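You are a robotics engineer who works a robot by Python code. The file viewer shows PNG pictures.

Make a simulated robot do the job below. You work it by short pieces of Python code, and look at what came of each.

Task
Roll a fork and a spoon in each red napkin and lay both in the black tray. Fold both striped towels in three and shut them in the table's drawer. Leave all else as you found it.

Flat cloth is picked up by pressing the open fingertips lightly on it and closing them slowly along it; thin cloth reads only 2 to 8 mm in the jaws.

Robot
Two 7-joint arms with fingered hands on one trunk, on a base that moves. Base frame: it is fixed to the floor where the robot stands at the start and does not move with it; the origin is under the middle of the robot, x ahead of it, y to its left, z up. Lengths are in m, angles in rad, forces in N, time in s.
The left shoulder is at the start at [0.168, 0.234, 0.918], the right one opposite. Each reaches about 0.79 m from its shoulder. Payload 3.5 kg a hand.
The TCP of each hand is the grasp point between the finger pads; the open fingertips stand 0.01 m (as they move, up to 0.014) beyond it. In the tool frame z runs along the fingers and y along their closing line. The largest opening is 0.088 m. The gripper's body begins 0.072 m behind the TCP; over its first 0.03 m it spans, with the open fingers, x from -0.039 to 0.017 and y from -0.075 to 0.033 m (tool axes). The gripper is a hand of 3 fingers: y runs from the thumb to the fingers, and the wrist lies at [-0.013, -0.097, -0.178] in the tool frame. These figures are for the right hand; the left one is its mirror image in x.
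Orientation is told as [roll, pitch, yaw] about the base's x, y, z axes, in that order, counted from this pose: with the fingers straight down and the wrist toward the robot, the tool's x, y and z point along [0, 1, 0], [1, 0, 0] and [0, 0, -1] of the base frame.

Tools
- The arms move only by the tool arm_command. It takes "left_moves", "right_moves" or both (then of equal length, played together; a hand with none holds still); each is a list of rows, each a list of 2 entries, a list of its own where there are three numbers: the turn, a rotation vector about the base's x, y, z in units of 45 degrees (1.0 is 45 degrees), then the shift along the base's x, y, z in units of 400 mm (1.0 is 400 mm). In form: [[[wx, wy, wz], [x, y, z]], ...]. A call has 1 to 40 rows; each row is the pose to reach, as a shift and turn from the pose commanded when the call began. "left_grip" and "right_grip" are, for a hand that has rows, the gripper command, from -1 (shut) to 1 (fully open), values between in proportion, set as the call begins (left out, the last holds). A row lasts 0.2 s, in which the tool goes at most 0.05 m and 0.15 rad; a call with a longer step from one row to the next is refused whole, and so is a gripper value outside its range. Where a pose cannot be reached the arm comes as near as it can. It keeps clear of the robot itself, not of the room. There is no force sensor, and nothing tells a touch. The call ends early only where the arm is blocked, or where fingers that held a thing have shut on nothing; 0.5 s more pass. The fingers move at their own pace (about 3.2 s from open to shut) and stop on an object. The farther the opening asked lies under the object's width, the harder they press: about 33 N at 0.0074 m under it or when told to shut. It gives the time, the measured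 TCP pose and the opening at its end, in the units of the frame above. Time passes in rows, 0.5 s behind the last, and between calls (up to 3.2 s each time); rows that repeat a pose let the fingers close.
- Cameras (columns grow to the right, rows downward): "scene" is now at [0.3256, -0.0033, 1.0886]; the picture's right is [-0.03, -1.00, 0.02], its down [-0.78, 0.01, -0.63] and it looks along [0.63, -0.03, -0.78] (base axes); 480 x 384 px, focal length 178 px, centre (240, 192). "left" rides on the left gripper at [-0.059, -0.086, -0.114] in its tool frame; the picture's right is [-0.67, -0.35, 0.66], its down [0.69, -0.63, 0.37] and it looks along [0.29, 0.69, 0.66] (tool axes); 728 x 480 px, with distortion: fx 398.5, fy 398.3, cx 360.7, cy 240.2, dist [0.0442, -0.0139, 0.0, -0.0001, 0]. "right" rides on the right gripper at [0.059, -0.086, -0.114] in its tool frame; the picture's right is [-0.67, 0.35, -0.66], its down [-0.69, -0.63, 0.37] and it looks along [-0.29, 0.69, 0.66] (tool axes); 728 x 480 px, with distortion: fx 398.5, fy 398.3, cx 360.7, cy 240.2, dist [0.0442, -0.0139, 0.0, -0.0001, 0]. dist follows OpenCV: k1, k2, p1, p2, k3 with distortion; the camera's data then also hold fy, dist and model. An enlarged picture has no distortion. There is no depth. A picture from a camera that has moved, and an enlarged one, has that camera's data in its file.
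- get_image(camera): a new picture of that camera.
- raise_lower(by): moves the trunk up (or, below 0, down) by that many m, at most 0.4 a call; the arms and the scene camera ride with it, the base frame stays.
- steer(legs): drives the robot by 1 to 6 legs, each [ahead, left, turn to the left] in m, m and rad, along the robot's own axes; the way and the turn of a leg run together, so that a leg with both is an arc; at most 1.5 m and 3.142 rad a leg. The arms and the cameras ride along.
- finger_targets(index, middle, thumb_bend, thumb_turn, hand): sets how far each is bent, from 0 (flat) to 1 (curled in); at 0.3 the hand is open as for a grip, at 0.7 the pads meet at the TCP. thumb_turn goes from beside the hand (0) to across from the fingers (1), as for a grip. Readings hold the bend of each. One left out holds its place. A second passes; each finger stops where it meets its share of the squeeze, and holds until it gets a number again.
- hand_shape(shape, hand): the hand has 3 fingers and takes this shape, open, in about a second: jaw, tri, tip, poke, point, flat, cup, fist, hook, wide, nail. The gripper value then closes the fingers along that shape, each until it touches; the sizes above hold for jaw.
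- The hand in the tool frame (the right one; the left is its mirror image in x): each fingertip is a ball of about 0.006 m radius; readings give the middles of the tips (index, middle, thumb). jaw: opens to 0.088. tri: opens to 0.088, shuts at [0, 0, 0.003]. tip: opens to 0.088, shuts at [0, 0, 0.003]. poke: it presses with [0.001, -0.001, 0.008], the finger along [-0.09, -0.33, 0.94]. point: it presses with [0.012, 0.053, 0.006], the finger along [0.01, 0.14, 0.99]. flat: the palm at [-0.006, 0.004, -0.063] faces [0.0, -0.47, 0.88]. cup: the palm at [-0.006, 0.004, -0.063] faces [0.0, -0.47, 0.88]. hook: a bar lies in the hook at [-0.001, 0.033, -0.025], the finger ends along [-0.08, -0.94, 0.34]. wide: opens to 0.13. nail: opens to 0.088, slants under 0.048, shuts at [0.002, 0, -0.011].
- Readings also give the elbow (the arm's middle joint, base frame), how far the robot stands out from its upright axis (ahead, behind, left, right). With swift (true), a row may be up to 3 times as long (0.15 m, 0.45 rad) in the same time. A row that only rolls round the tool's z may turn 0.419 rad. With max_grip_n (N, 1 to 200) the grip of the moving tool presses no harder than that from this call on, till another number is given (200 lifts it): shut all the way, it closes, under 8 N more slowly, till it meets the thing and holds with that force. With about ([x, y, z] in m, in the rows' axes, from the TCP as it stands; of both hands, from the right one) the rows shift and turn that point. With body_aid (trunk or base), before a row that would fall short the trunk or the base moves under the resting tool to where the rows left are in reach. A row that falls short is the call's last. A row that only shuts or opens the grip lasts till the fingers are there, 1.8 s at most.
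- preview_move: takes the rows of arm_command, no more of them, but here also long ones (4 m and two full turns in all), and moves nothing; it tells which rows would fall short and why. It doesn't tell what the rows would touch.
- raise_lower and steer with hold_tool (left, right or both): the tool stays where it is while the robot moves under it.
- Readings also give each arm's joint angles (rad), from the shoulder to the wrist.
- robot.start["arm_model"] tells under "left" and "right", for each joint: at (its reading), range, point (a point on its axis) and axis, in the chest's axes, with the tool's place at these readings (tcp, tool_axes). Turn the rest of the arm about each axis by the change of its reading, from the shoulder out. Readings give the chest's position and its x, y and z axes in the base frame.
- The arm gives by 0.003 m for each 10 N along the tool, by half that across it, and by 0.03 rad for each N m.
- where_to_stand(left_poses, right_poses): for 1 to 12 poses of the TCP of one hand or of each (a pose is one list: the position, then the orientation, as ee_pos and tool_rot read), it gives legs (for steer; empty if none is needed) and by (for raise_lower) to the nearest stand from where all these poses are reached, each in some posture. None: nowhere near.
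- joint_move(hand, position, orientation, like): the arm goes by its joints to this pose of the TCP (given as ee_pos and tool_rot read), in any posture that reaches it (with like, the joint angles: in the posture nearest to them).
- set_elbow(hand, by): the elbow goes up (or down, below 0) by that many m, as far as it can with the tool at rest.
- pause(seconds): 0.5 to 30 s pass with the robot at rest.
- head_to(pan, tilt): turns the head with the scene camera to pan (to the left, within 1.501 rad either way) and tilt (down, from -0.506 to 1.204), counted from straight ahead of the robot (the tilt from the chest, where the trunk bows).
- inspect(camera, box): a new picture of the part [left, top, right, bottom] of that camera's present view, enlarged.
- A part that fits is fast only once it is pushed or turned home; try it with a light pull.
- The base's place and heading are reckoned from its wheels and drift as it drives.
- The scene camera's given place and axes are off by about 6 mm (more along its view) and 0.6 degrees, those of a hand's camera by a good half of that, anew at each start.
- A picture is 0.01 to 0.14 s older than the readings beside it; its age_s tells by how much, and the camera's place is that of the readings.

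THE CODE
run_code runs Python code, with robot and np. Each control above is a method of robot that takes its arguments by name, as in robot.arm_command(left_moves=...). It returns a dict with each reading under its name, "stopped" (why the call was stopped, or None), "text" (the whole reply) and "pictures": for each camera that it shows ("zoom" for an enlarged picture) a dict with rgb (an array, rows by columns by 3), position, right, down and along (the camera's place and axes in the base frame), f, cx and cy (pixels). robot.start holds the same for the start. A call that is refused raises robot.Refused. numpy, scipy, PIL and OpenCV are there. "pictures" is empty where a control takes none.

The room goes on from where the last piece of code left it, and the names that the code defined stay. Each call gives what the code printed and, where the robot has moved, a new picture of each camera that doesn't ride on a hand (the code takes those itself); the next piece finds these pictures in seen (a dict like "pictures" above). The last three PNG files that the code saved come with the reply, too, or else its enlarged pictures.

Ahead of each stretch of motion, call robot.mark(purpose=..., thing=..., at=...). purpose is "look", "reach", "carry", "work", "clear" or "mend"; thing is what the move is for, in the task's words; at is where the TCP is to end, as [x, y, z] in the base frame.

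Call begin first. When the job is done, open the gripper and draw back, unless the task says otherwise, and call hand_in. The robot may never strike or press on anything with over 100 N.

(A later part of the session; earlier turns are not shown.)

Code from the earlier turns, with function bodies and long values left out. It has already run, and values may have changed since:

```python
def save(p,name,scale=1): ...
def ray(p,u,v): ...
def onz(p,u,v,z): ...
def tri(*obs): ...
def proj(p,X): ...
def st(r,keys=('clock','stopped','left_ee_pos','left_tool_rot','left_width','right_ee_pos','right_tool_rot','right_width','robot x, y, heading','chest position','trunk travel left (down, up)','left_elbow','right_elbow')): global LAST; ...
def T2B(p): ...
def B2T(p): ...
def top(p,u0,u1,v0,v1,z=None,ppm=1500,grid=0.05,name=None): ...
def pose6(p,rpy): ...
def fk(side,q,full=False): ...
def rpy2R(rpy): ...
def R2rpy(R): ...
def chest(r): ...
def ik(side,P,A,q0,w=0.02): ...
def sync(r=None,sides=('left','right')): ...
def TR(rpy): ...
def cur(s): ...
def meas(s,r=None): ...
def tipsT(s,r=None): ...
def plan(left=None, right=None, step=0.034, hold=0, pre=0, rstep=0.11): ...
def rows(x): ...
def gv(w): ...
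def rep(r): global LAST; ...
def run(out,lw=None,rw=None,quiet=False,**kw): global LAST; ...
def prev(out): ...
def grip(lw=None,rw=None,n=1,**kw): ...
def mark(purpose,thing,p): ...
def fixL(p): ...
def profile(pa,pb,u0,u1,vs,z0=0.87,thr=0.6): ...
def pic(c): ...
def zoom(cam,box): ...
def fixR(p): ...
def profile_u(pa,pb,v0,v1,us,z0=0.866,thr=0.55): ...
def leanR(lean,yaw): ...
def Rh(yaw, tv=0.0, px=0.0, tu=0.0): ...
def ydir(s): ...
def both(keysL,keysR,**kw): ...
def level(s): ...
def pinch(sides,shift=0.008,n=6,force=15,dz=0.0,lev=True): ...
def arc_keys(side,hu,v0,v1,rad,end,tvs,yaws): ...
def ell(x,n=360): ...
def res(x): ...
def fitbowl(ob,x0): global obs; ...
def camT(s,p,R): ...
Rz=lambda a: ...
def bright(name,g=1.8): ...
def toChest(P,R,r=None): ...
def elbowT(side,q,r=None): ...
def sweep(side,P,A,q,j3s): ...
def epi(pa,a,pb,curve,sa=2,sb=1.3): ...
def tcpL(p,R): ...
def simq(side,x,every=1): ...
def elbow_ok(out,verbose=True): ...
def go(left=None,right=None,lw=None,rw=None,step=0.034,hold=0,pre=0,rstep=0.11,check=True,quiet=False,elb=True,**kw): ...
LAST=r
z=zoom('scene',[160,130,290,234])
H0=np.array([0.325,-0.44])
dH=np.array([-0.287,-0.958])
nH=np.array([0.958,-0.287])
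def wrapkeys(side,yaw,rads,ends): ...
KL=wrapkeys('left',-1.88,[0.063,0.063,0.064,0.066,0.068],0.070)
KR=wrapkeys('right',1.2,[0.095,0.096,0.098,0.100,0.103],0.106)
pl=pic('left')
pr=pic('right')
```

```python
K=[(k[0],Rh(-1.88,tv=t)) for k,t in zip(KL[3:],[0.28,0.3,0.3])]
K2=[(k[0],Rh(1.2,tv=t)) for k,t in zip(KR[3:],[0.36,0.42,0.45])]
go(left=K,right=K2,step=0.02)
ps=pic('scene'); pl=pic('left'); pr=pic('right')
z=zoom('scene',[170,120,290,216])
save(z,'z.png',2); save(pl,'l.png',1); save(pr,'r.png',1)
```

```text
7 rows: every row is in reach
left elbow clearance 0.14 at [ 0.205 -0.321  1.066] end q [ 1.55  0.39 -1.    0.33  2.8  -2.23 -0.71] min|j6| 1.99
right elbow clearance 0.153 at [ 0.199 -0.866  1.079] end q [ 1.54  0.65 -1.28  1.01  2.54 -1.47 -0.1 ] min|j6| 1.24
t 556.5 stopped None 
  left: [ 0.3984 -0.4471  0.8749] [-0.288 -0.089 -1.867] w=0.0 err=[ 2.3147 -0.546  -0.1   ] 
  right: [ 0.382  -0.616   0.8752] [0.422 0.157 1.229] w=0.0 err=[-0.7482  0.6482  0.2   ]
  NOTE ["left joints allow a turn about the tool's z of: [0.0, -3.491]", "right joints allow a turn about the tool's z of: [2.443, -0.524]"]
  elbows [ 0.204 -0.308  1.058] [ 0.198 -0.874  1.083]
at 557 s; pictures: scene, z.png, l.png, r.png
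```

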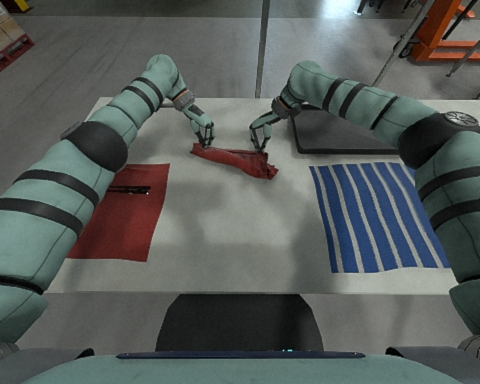

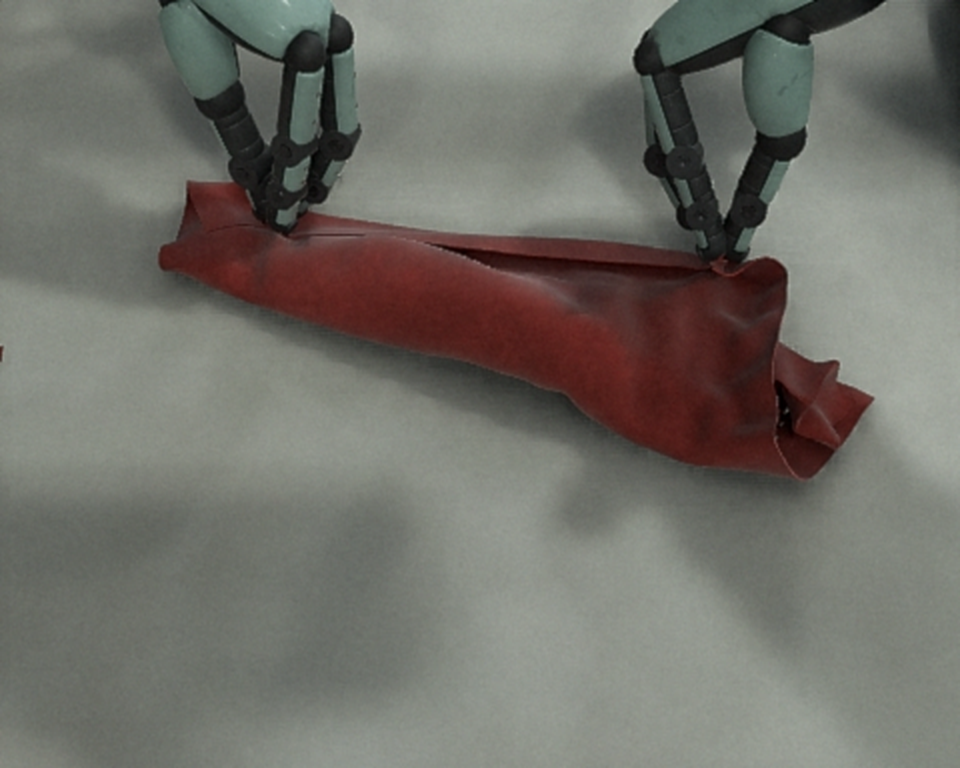

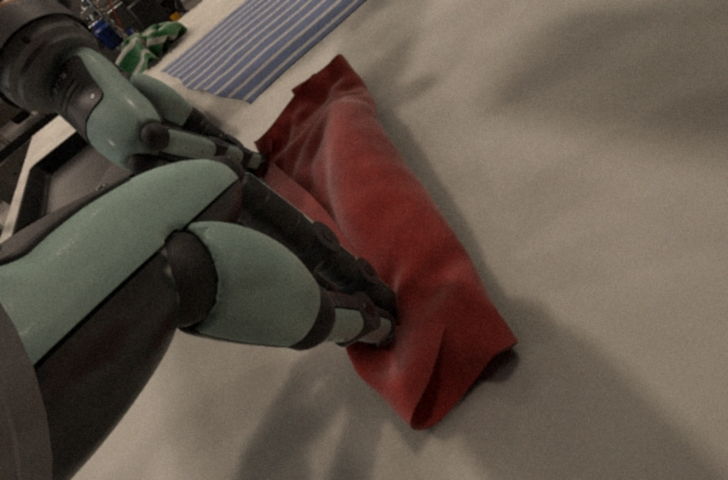

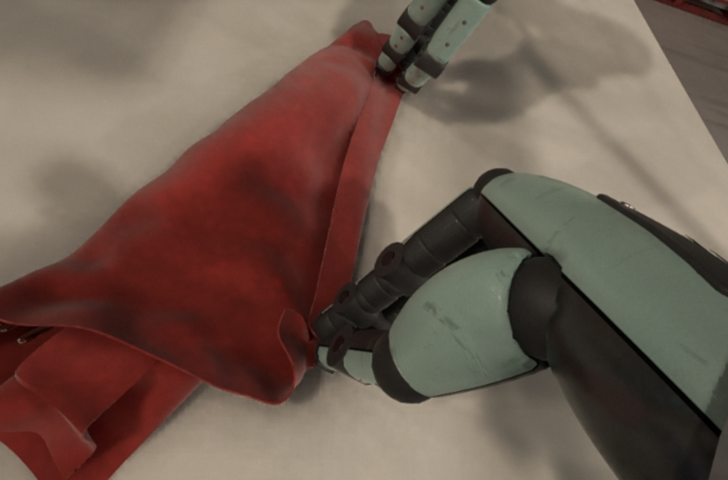

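```python
mark('clear','red napkin',[0.36,-0.62,0.95])
grip(lw=0.022,rw=0.022,n=3)
go(left=[([0.401,-0.447,0.895],Rh(-1.88,tv=0.28)),([0.39,-0.43,0.95],Rh(-1.6,tv=0.1))],
   right=[([0.386,-0.617,0.895],Rh(1.2,tv=0.42)),([0.365,-0.63,0.95],Rh(1.0,tv=0.15))],step=0.025)
ps=pic('scene'); pl=pic('left'); pr=pic('right')
z=zoom('scene',[170,120,290,216])
top(z,0.2,0.45,-0.72,-0.34,z=0.872,ppm=2400,grid=0.05,name='t.png'); save(pl,'l.png',1); save(pr,'r.png',1)
```

```text
t 558.3 stopped None 
  left: [ 0.3983 -0.4473  0.8747] [-0.288 -0.089 -1.867] w=0.0234 err=[ 2.2147 -0.746  -0.3   ] 
  right: [ 0.3826 -0.6165  0.8763] [0.421 0.155 1.227] w=0.023 err=[-0.1482  0.2482  1.3   ]
  NOTE ["left joints allow a turn about the tool's z of: [0.0, -3.491]", "right joints allow a turn about the tool's z of: [2.443, -0.524]"]
5 rows: every row is in reach
left elbow clearance 0.134 at [ 0.178 -0.199  1.06 ] end q [ 1.38  0.77 -0.75  1.2   2.41 -1.85 -0.31] min|j6| 1.85
right elbow clearance 0.163 at [ 0.2   -0.87   1.089] end q [ 1.66  0.98 -1.32  1.61  2.11 -1.13  0.3 ] min|j6| 1.13
t 560.7 stopped None 
  left: [ 0.3898 -0.4299  0.9498] [-0.103 -0.005 -1.6  ] w=0.0234 err=[-0.2568  0.1155 -0.2   ] 
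  right: [ 0.3643 -0.6295  0.9497] [0.127 0.077 1.007] w=0.023 err=[-0.7713  0.4632 -0.3   ]
  NOTE ["left joints allow a turn about the tool's z of: [0.524, -3.142]", "right joints allow a turn about the tool's z of: [2.443, -1.222]"]
  elbows [ 0.176 -0.202  1.047] [ 0.167 -0.944  1.154]
at 561 s; pictures: scene, t.png, l.png, r.png
```

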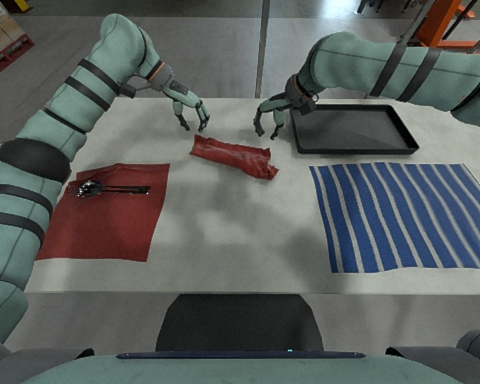

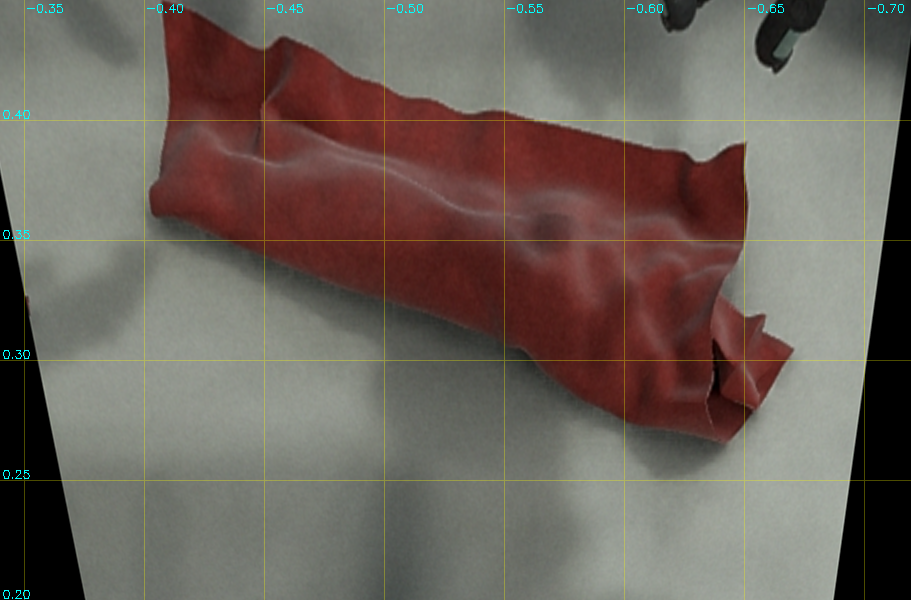

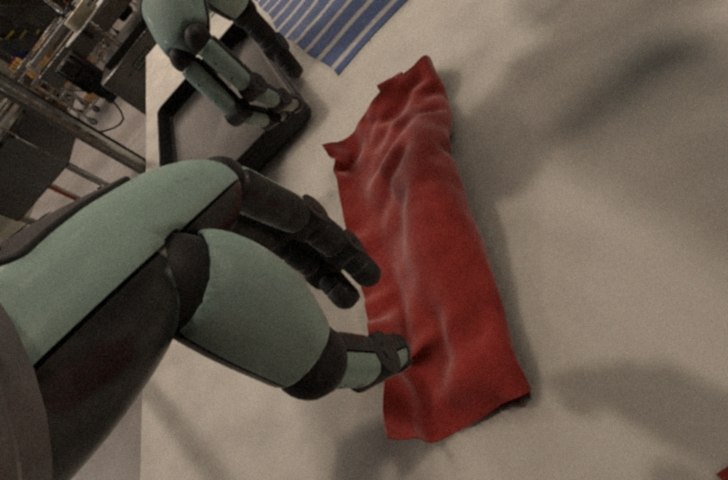

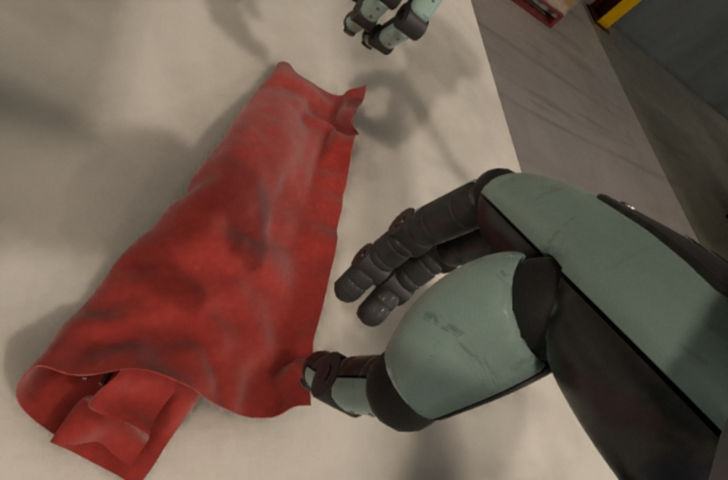

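```python
zr=zoom('right',[0,230,330,480])
save(zr,'zr.png',2); bright('zr.png',0.6)
top(pr,0.2,0.47,-0.72,-0.36,z=0.872,ppm=2400,grid=0.05,name='tr.png'); bright('tr.png',0.7)
top(pl,0.2,0.47,-0.72,-0.36,z=0.872,ppm=2400,grid=0.05,name='tl.png'); bright('tl.png',0.6)
```

```text
at 561 s; pictures: zr.png, tr.png, tl.png
```

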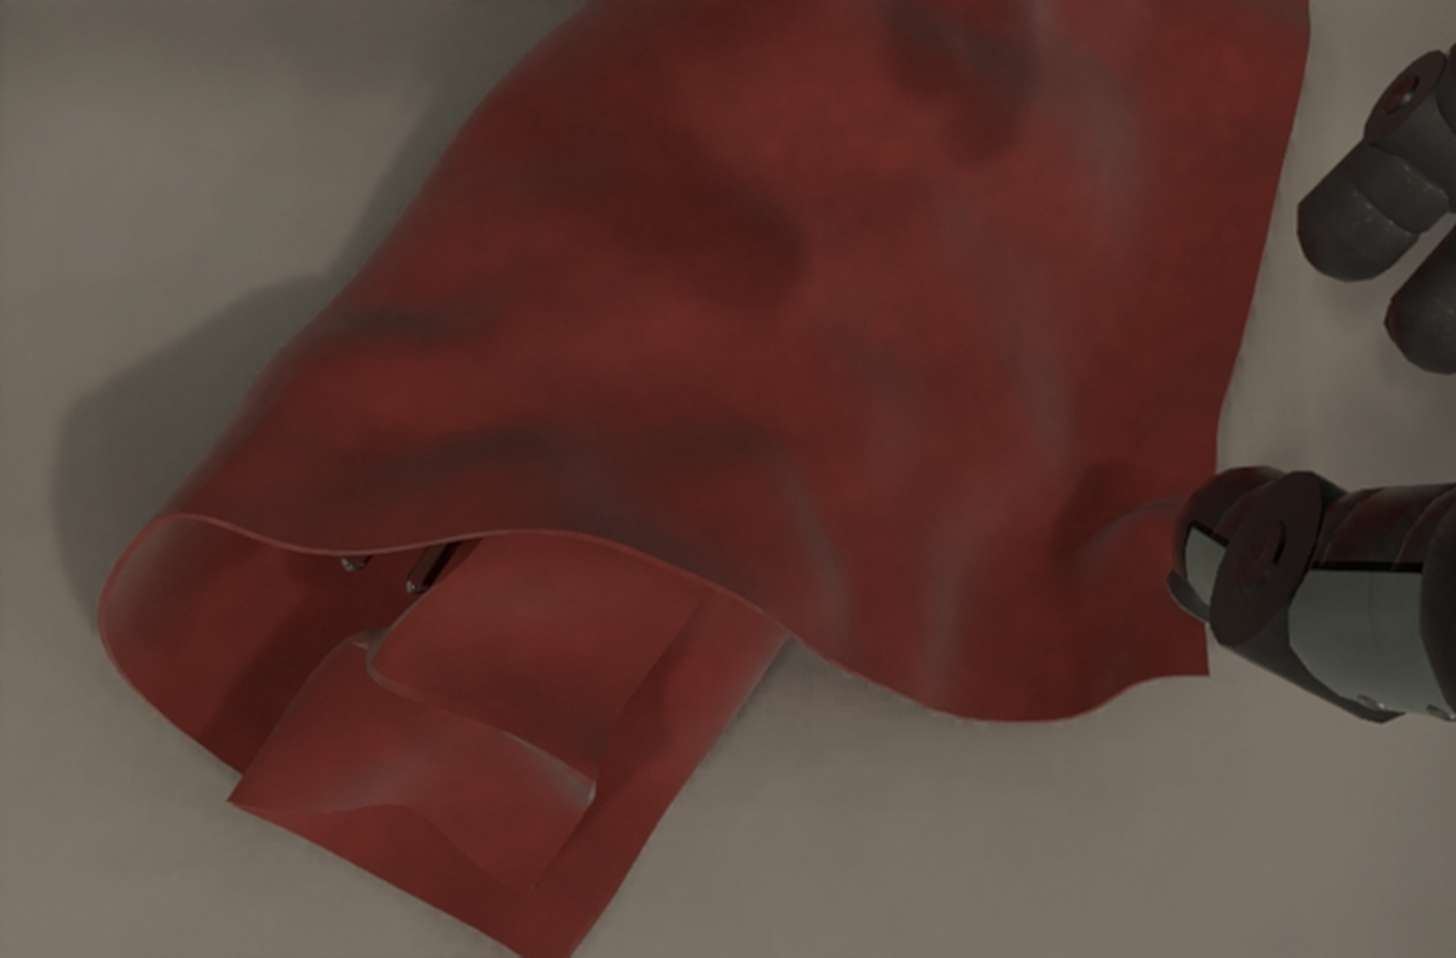

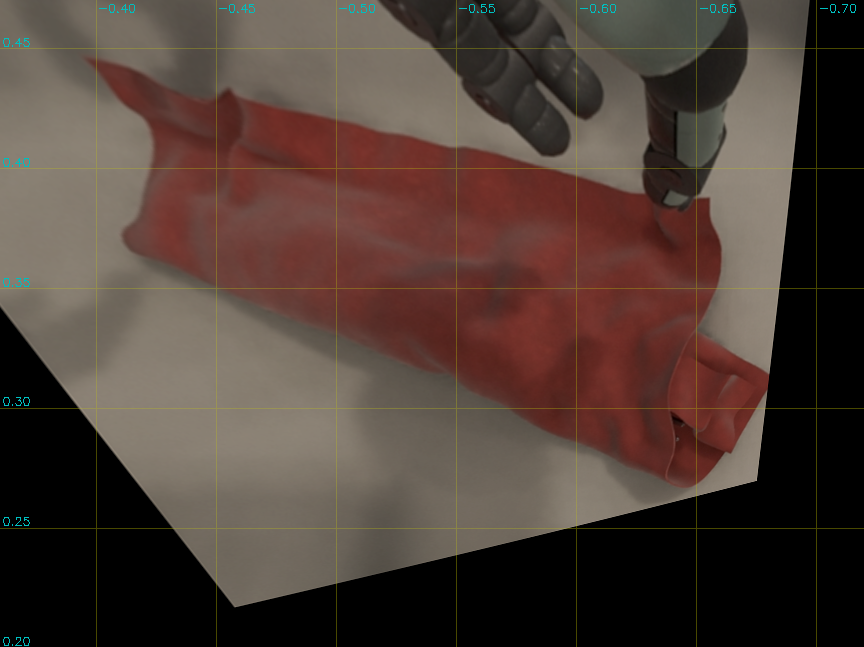

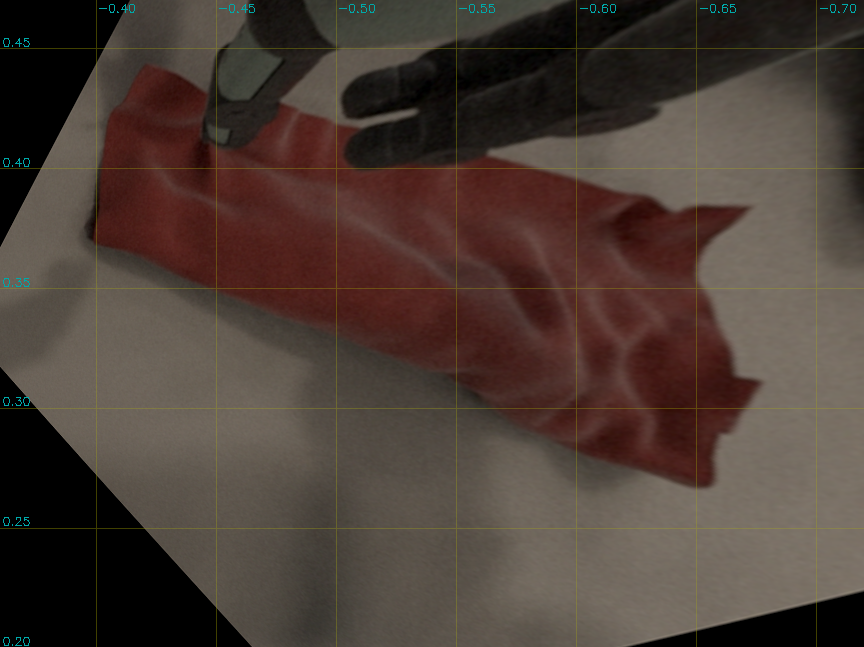

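```python
YB=-0.38
GL=np.array([0.383,-0.430]); GR=np.array([0.326,-0.591])
OL=Rh(YB,tu=-0.08); OR=Rh(YB,tu=0.08)
mark('reach','red napkin',[*GR,0.869])
go(left=[([0.388,-0.425,0.94],Rh(-1.0,tv=0.05,tu=-0.04)),([*GL,0.905],OL)],
   right=[([0.345,-0.615,0.945],Rh(0.3,tv=0.07,tu=0.04)),([*GR,0.905],OR)],lw=0.07,rw=0.088)
ps=pic('scene'); pl=pic('left'); pr=pic('right')
print(tipsT('left'),tipsT('right'))
save(zoom('scene',[170,120,290,216]),'z.png',2); save(pl,'l.png',1); save(pr,'r.png',1)
```

```text
13 rows: every row is in reach
left elbow clearance 0.074 at [ 0.129 -0.149  1.   ] end q [ 1.07  0.87 -0.68  1.86  1.37 -1.54  1.11] min|j6| 1.48
right elbow clearance 0.23 at [ 0.168 -0.943  1.156] end q [ 2.    0.69 -1.75  1.91  1.63 -1.6   2.63] min|j6| 1.01
t 563.9 stopped None 
  left: [ 0.3821 -0.4291  0.9058] [-0.075 -0.03  -0.377] w=0.0683 err=[-1.0031  0.8188  0.8   ] 
  right: [ 0.3253 -0.5905  0.9052] [ 0.075  0.028 -0.38 ] w=0.0815 err=[-0.7538  0.3959  0.2   ]
  NOTE ["left joints allow a turn about the tool's z of: [2.094, -1.222]", "right joints allow a turn about the tool's z of: [1.047, -1.222]"]
  elbows [ 0.129 -0.14   1.019] [ 0.191 -0.835  1.217]
[[ 0.4181 -0.4494  0.904 ]
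 [ 0.423  -0.4357  0.9028]
 [ 0.3437 -0.4144  0.9021]] [[ 0.3696 -0.6023  0.9016]
 [ 0.3686 -0.6168  0.8996]
 [ 0.2793 -0.5721  0.9055]]
at 565 s; pictures: scene, z.png, l.png, r.png
```

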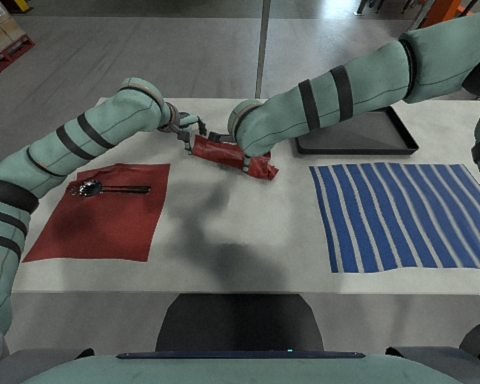

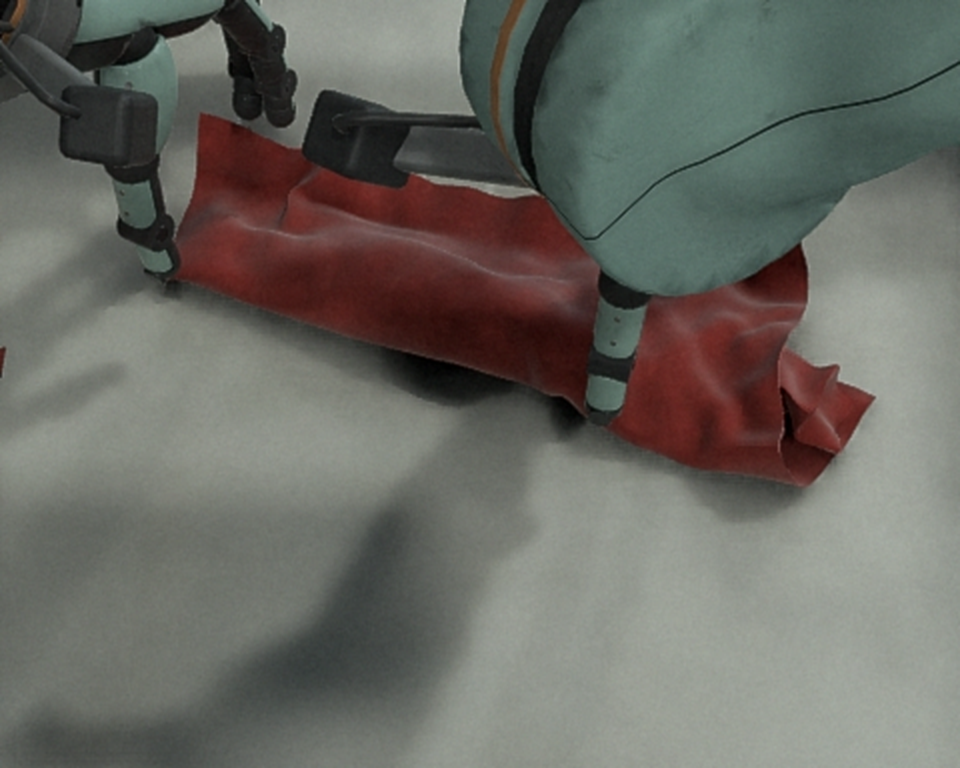

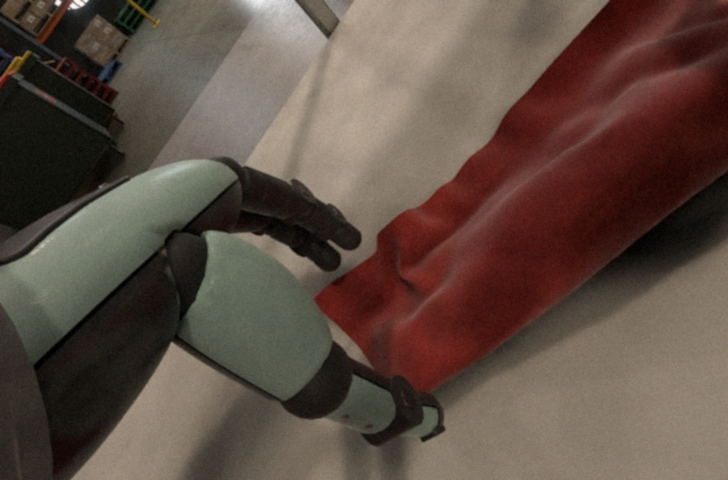

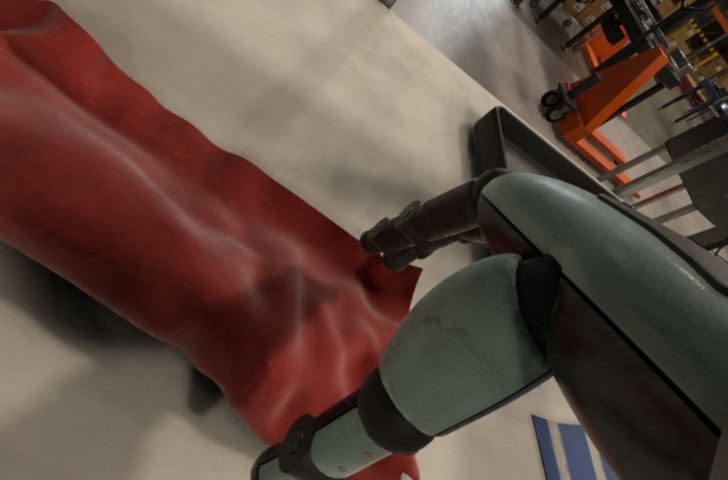

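```python
import cv2
from PIL import Image, ImageDraw
def overlay(p,pts,name,scale=1,g=0.75,r=5):
    im=(255*(p['rgb']/255.)**g).astype(np.uint8)
    im=Image.fromarray(im).resize((im.shape[1]*scale,im.shape[0]*scale),Image.BICUBIC); d=ImageDraw.Draw(im)
    for i,q in enumerate(pts):
        x,y=np.array(proj(p,T2B(q))[:2])*scale
        d.ellipse([x-r,y-r,x+r,y+r],outline=(0,255,255),width=2); d.text((x+r+2,y-4),str(i),fill=(255,255,0))
    im.save(name)
pts=[[*t[:2],0.862] for t in tipsT('left')]+[[*t[:2],0.862] for t in tipsT('right')]
overlay(pl,pts,'l.png'); overlay(pr,pts,'r.png')
top(pr,0.24,0.44,-0.69,-0.47,z=0.874,ppm=3500,grid=0.02,name='tr.png')
```

```text
Traceback (most recent call last):
  File "code238", line 12, in <module>
    overlay(pl,pts,'l.png'); overlay(pr,pts,'r.png')
    ~~~~~~~^^^^^^^^^^^^^^^^
  File "code238", line 8, in overlay
    x,y=np.array(proj(p,T2B(q))[:2])*scale
    ^^^
ValueError: not enough values to unpack (expected 2, got 1)
at 565 s; pictures: none, as the robot has not moved
```

```python
def overlay(p,pts,name,scale=1,g=0.75,r=5):
    im=(255*(p['rgb']/255.)**g).astype(np.uint8)
    im=Image.fromarray(im).resize((im.shape[1]*scale,im.shape[0]*scale),Image.BICUBIC); d=ImageDraw.Draw(im)
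    for i,q in enumerate(pts):
        x,y=np.array(proj(p,T2B(q))).ravel()[:2]*scale
        d.ellipse([x-r,y-r,x+r,y+r],outline=(0,255,255),width=2); d.text((x+r+2,y-4),str(i),fill=(255,255,0))
    im.save(name)
overlay(pl,pts,'l.png'); overlay(pr,pts,'r.png')
top(pr,0.24,0.44,-0.69,-0.47,z=0.874,ppm=3500,grid=0.02,name='tr.png')
```

```text
at 565 s; pictures: l.png, r.png, tr.png
```

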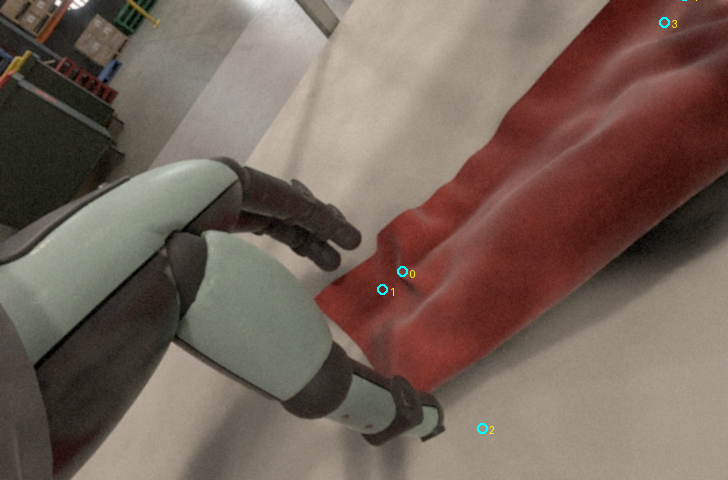

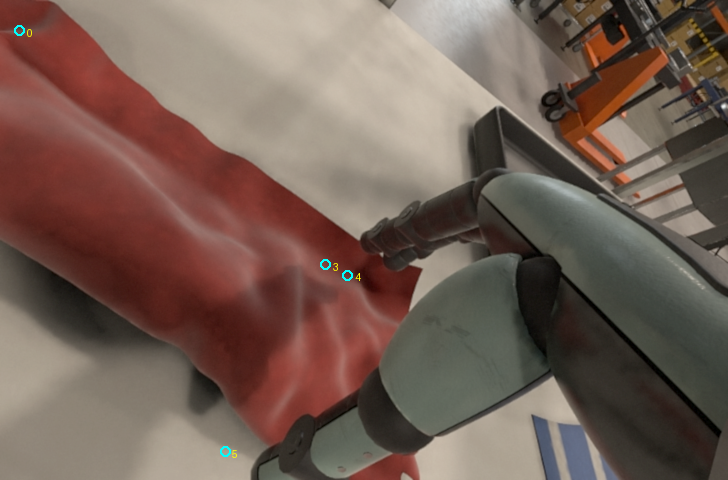

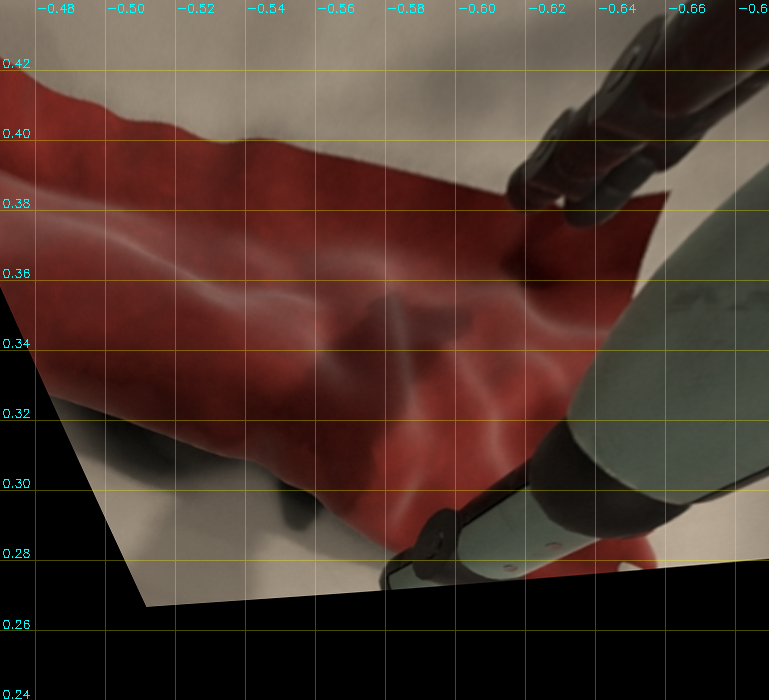

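```python
GR=np.array([0.3245,-0.5905])
go(left=[([*GL,0.869],OL)],right=[([*GR,0.8695],Rh(YB,tu=0.05))],step=0.02,quiet=True)
print(tipsT('left'),tipsT('right'))
grip(lw=0.02,rw=0.045,n=7,max_grip_n=10)
ps=pic('scene'); pl=pic('left'); pr=pic('right')
print(tipsT('left'),tipsT('right'))
save(zoom('scene',[170,120,290,216]),'z.png',2); overlay(pl,[],'l.png'); overlay(pr,[],'r.png')
```

```text
2 rows: every row is in reach
[[ 0.4182 -0.4492  0.8682]
 [ 0.4232 -0.4355  0.867 ]
 [ 0.3439 -0.414   0.8663]] [[ 0.3692 -0.6028  0.8678]
 [ 0.3663 -0.6163  0.8662]
 [ 0.2769 -0.5716  0.8707]]
t 570.2 stopped None 
  left: [ 0.3823 -0.4292  0.8703] [-0.075 -0.03  -0.379] w=0.0097 err=[-0.8031  0.7188  1.3   ] 
  right: [ 0.3233 -0.5902  0.8709] [ 0.042  0.017 -0.378] w=0.0304 err=[-1.2063  0.1713  1.4   ]
  NOTE ["left joints allow a turn about the tool's z of: [2.443, -1.222]", "right joints allow a turn about the tool's z of: [0.873, -1.222]"]
[[ 0.3861 -0.4358  0.8681]
 [ 0.3927 -0.4242  0.8669]
 [ 0.369  -0.4243  0.8677]] [[ 0.3425 -0.5928  0.8676]
 [ 0.3426 -0.6075  0.867 ]
 [ 0.3057 -0.5825  0.8689]]
at 570 s; pictures: scene, z.png, l.png, r.png
```

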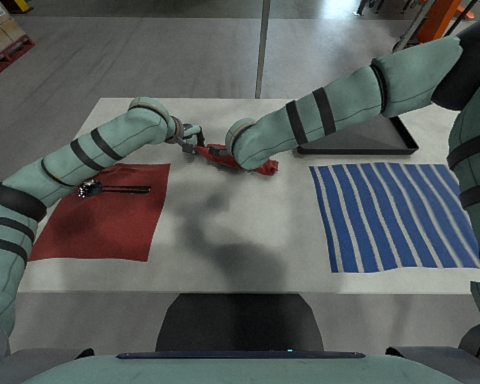

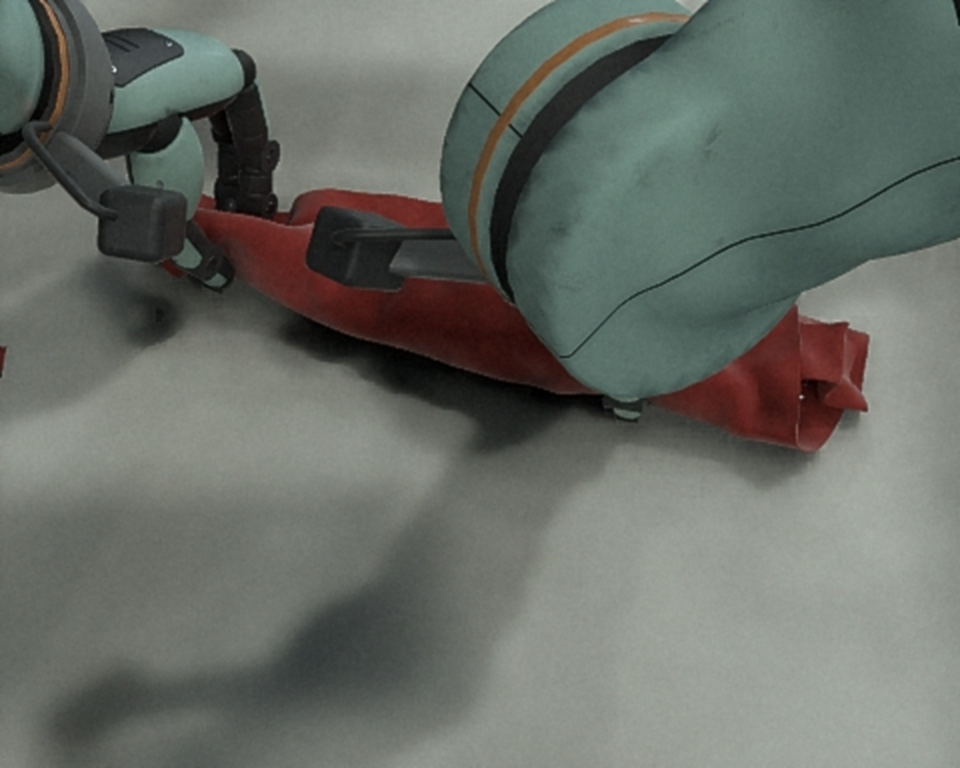

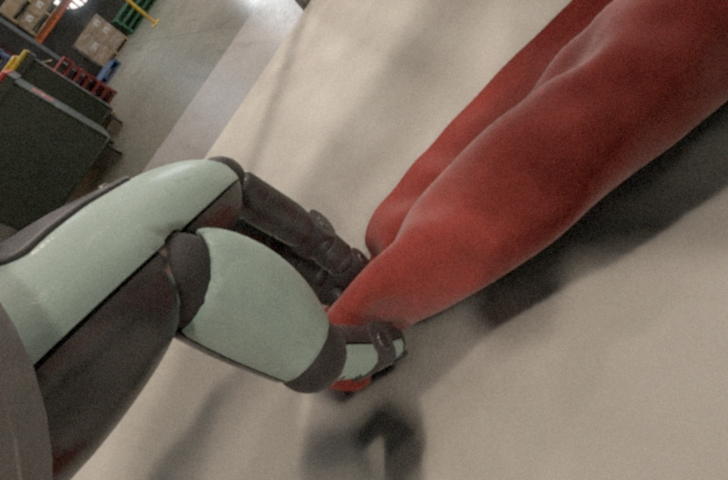

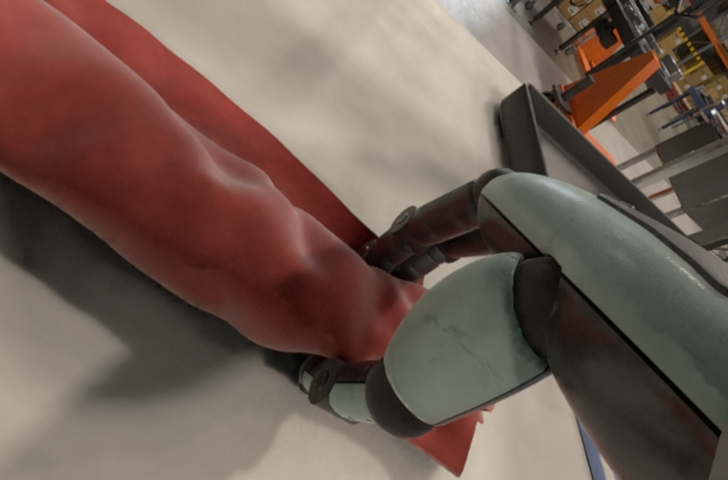

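```python
grip(lw=0.0,rw=0.027,n=4,max_grip_n=10)
print(tipsT('left'),tipsT('right'), LAST['left_bend'], LAST['right_bend'])
mark('carry','red napkin',[0.55,-1.02,0.875])
go(left=[([GL[0],GL[1]+0.002,0.889],OL)],right=[([*GR,0.8895],Rh(YB,tu=0.05))],step=0.008)
ps=pic('scene'); pl=pic('left'); pr=pic('right')
print(tipsT('left'),tipsT('right'))
save(zoom('scene',[170,120,290,216]),'z.png',2); overlay(pl,[],'l.png'); overlay(pr,[],'r.png')
```

```text
t 571.8 stopped None 
  left: [ 0.3823 -0.4292  0.87  ] [-0.075 -0.03  -0.379] w=0.0008 err=[-0.8031  0.7188  1.    ] 
  right: [ 0.3233 -0.5901  0.8711] [ 0.042  0.017 -0.378] w=0.0218 err=[-1.2063  0.2713  1.6   ]
  NOTE ["left joints allow a turn about the tool's z of: [2.443, -1.222]", "right joints allow a turn about the tool's z of: [0.873, -1.222]"]
[[ 0.3828 -0.4354  0.8673]
 [ 0.3883 -0.4222  0.8672]
 [ 0.3732 -0.426   0.8677]] [[ 0.341  -0.5921  0.8679]
 [ 0.338  -0.605   0.8671]
 [ 0.3081 -0.5844  0.8685]] [0.71, 0.72, 0.66, 1.0] [0.6, 0.58, 0.61, 1.0]
3 rows: every row is in reach
left elbow clearance 0.073 at [ 0.124 -0.144  0.999] end q [ 1.08  0.9  -0.76  1.85  1.33 -1.44  1.1 ] min|j6| 1.41
right elbow clearance 0.27 at [ 0.198 -0.823  1.196] end q [ 2.02  0.65 -1.82  1.89  1.61 -1.56  2.65] min|j6| 1.55
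t 573.5 stopped None 
  left: [ 0.3828 -0.4275  0.8893] [-0.075 -0.03  -0.379] w=0.0 err=[-0.2736  0.432   0.3   ] 
  right: [ 0.3234 -0.5903  0.8895] [ 0.042  0.019 -0.379] w=0.0207 err=[-1.1063  0.0713  0.    ]
  NOTE ["left joints allow a turn about the tool's z of: [2.269, -1.222]", "right joints allow a turn about the tool's z of: [0.873, -1.222]"]
  elbows [ 0.125 -0.14   1.01 ] [ 0.195 -0.825  1.21 ]
[[ 0.3832 -0.4326  0.887 ]
 [ 0.3872 -0.4197  0.8871]
 [ 0.3737 -0.4243  0.887 ]] [[ 0.34   -0.5914  0.8857]
 [ 0.3381 -0.6052  0.8855]
 [ 0.3082 -0.5846  0.8869]]
at 573 s; pictures: scene, z.png, l.png, r.png
```

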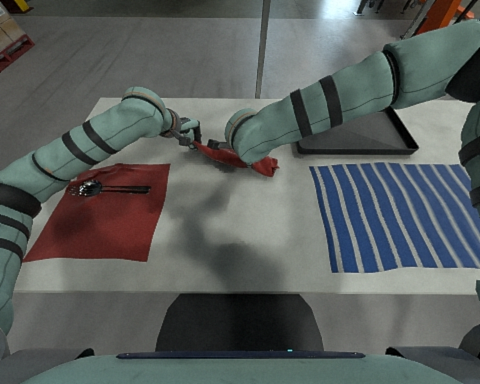

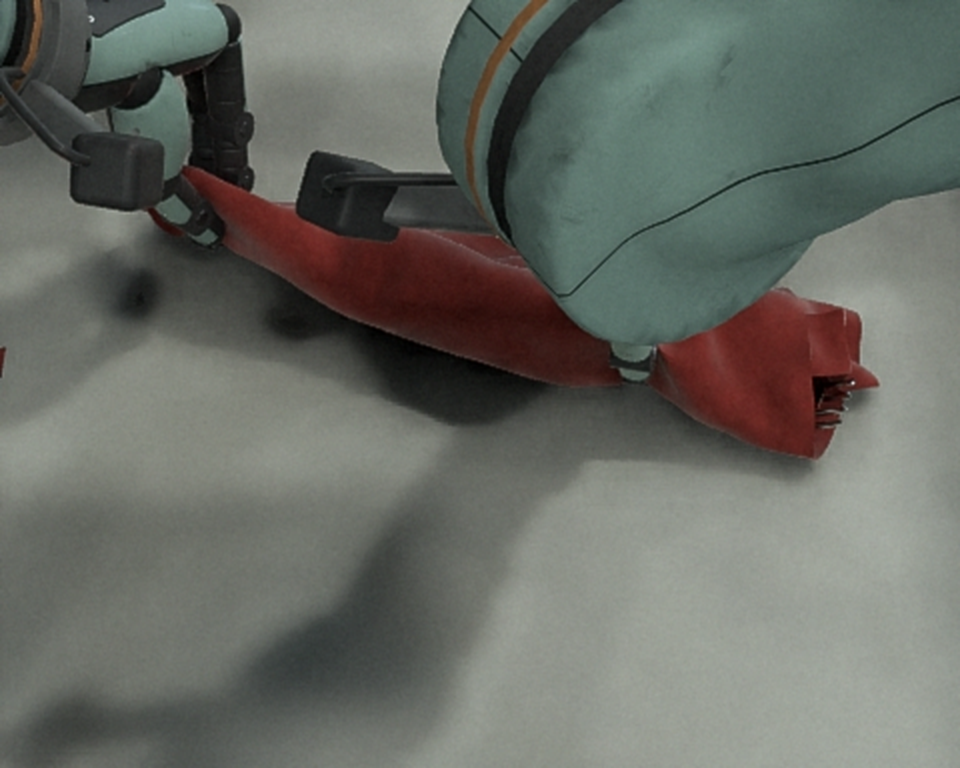

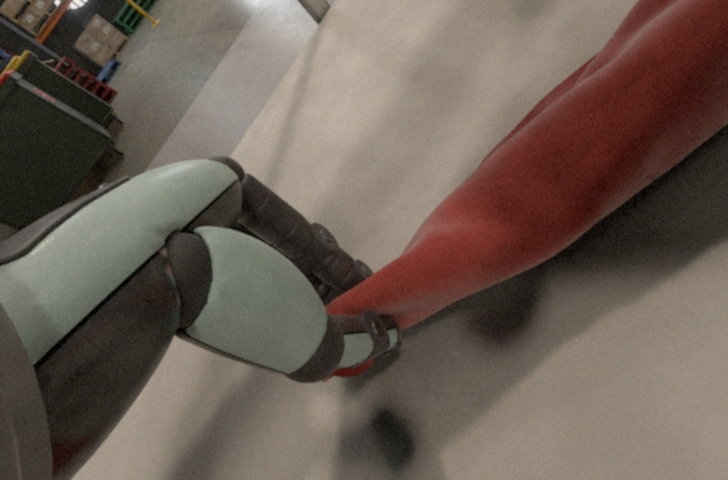

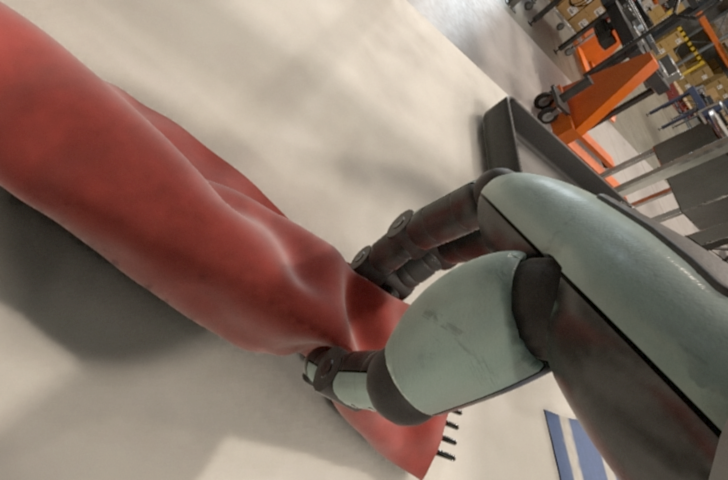

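```python
go(left=[([GL[0],GL[1]+0.003,0.915],OL)],right=[([*GR,0.915],Rh(YB,tu=0.05))],step=0.01)
ps=pic('scene'); pl=pic('left'); pr=pic('right')
print(tipsT('left'),tipsT('right'))
save(zoom('scene',[170,110,290,206]),'z.png',2); overlay(pl,[],'l.png'); overlay(pr,[],'r.png')
```

```text
3 rows: every row is in reach
left elbow clearance 0.086 at [ 0.128 -0.141  1.012] end q [ 1.13  0.93 -0.75  1.86  1.4  -1.48  1.12] min|j6| 1.45
right elbow clearance 0.285 at [ 0.194 -0.826  1.211] end q [ 2.07  0.67 -1.8   1.9   1.67 -1.58  2.62] min|j6| 1.57
t 574.5 stopped None 
  left: [ 0.383  -0.4275  0.915 ] [-0.075 -0.03  -0.379] w=0.0 err=[ 0.0412 -0.4614  0.    ] 
  right: [ 0.3239 -0.5896  0.9153] [ 0.042  0.021 -0.379] w=0.025 err=[-0.7063  0.8713  0.3   ]
  NOTE ["left joints allow a turn about the tool's z of: [2.094, -2.094]", "right joints allow a turn about the tool's z of: [0.873, -1.396]"]
  elbows [ 0.131 -0.138  1.025] [ 0.19  -0.829  1.226]
[[ 0.3834 -0.4326  0.9127]
 [ 0.3874 -0.4196  0.9128]
 [ 0.3739 -0.4242  0.9127]] [[ 0.3435 -0.5927  0.9126]
 [ 0.3385 -0.6045  0.9112]
 [ 0.305  -0.5821  0.9124]]
at 574 s; pictures: scene, z.png, l.png, r.png
```

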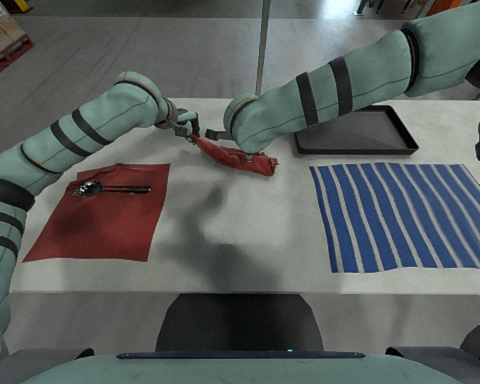

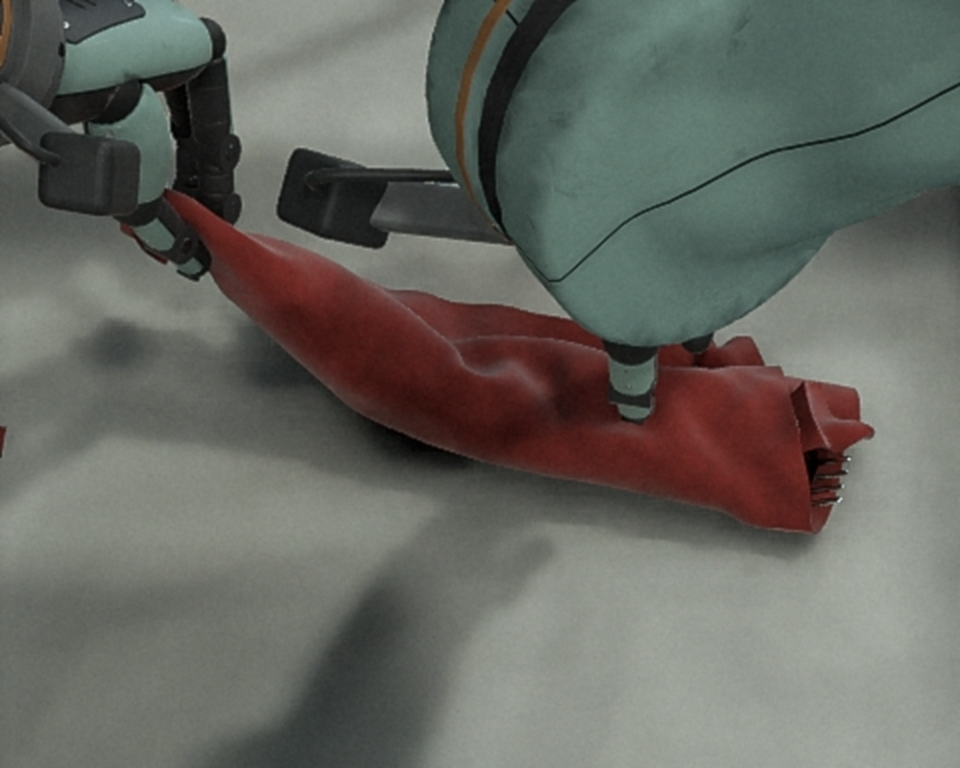

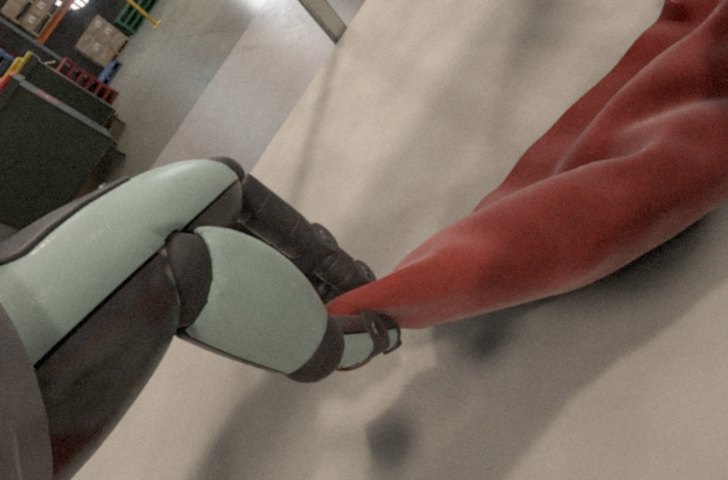

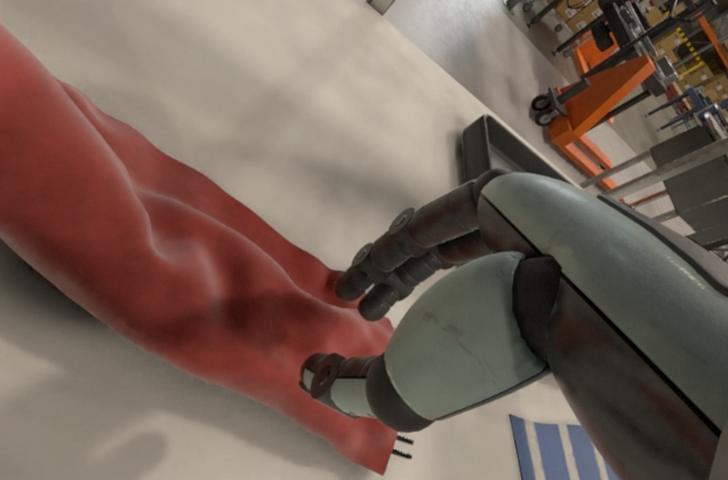

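```python
print(LAST['right_bend'])
z=zoom('scene',[185,120,285,200])
top(z,0.25,0.47,-0.70,-0.38,z=0.875,ppm=2800,grid=0.02,name='t.png'); bright('t.png',0.7)
top(pr,0.25,0.47,-0.70,-0.38,z=0.875,ppm=2800,grid=0.02,name='tr.png')
top(pl,0.25,0.47,-0.70,-0.38,z=0.875,ppm=2800,grid=0.02,name='tl.png')
```

```text
[0.58, 0.58, 0.59, 1.0]
at 574 s; pictures: t.png, tr.png, tl.png
```

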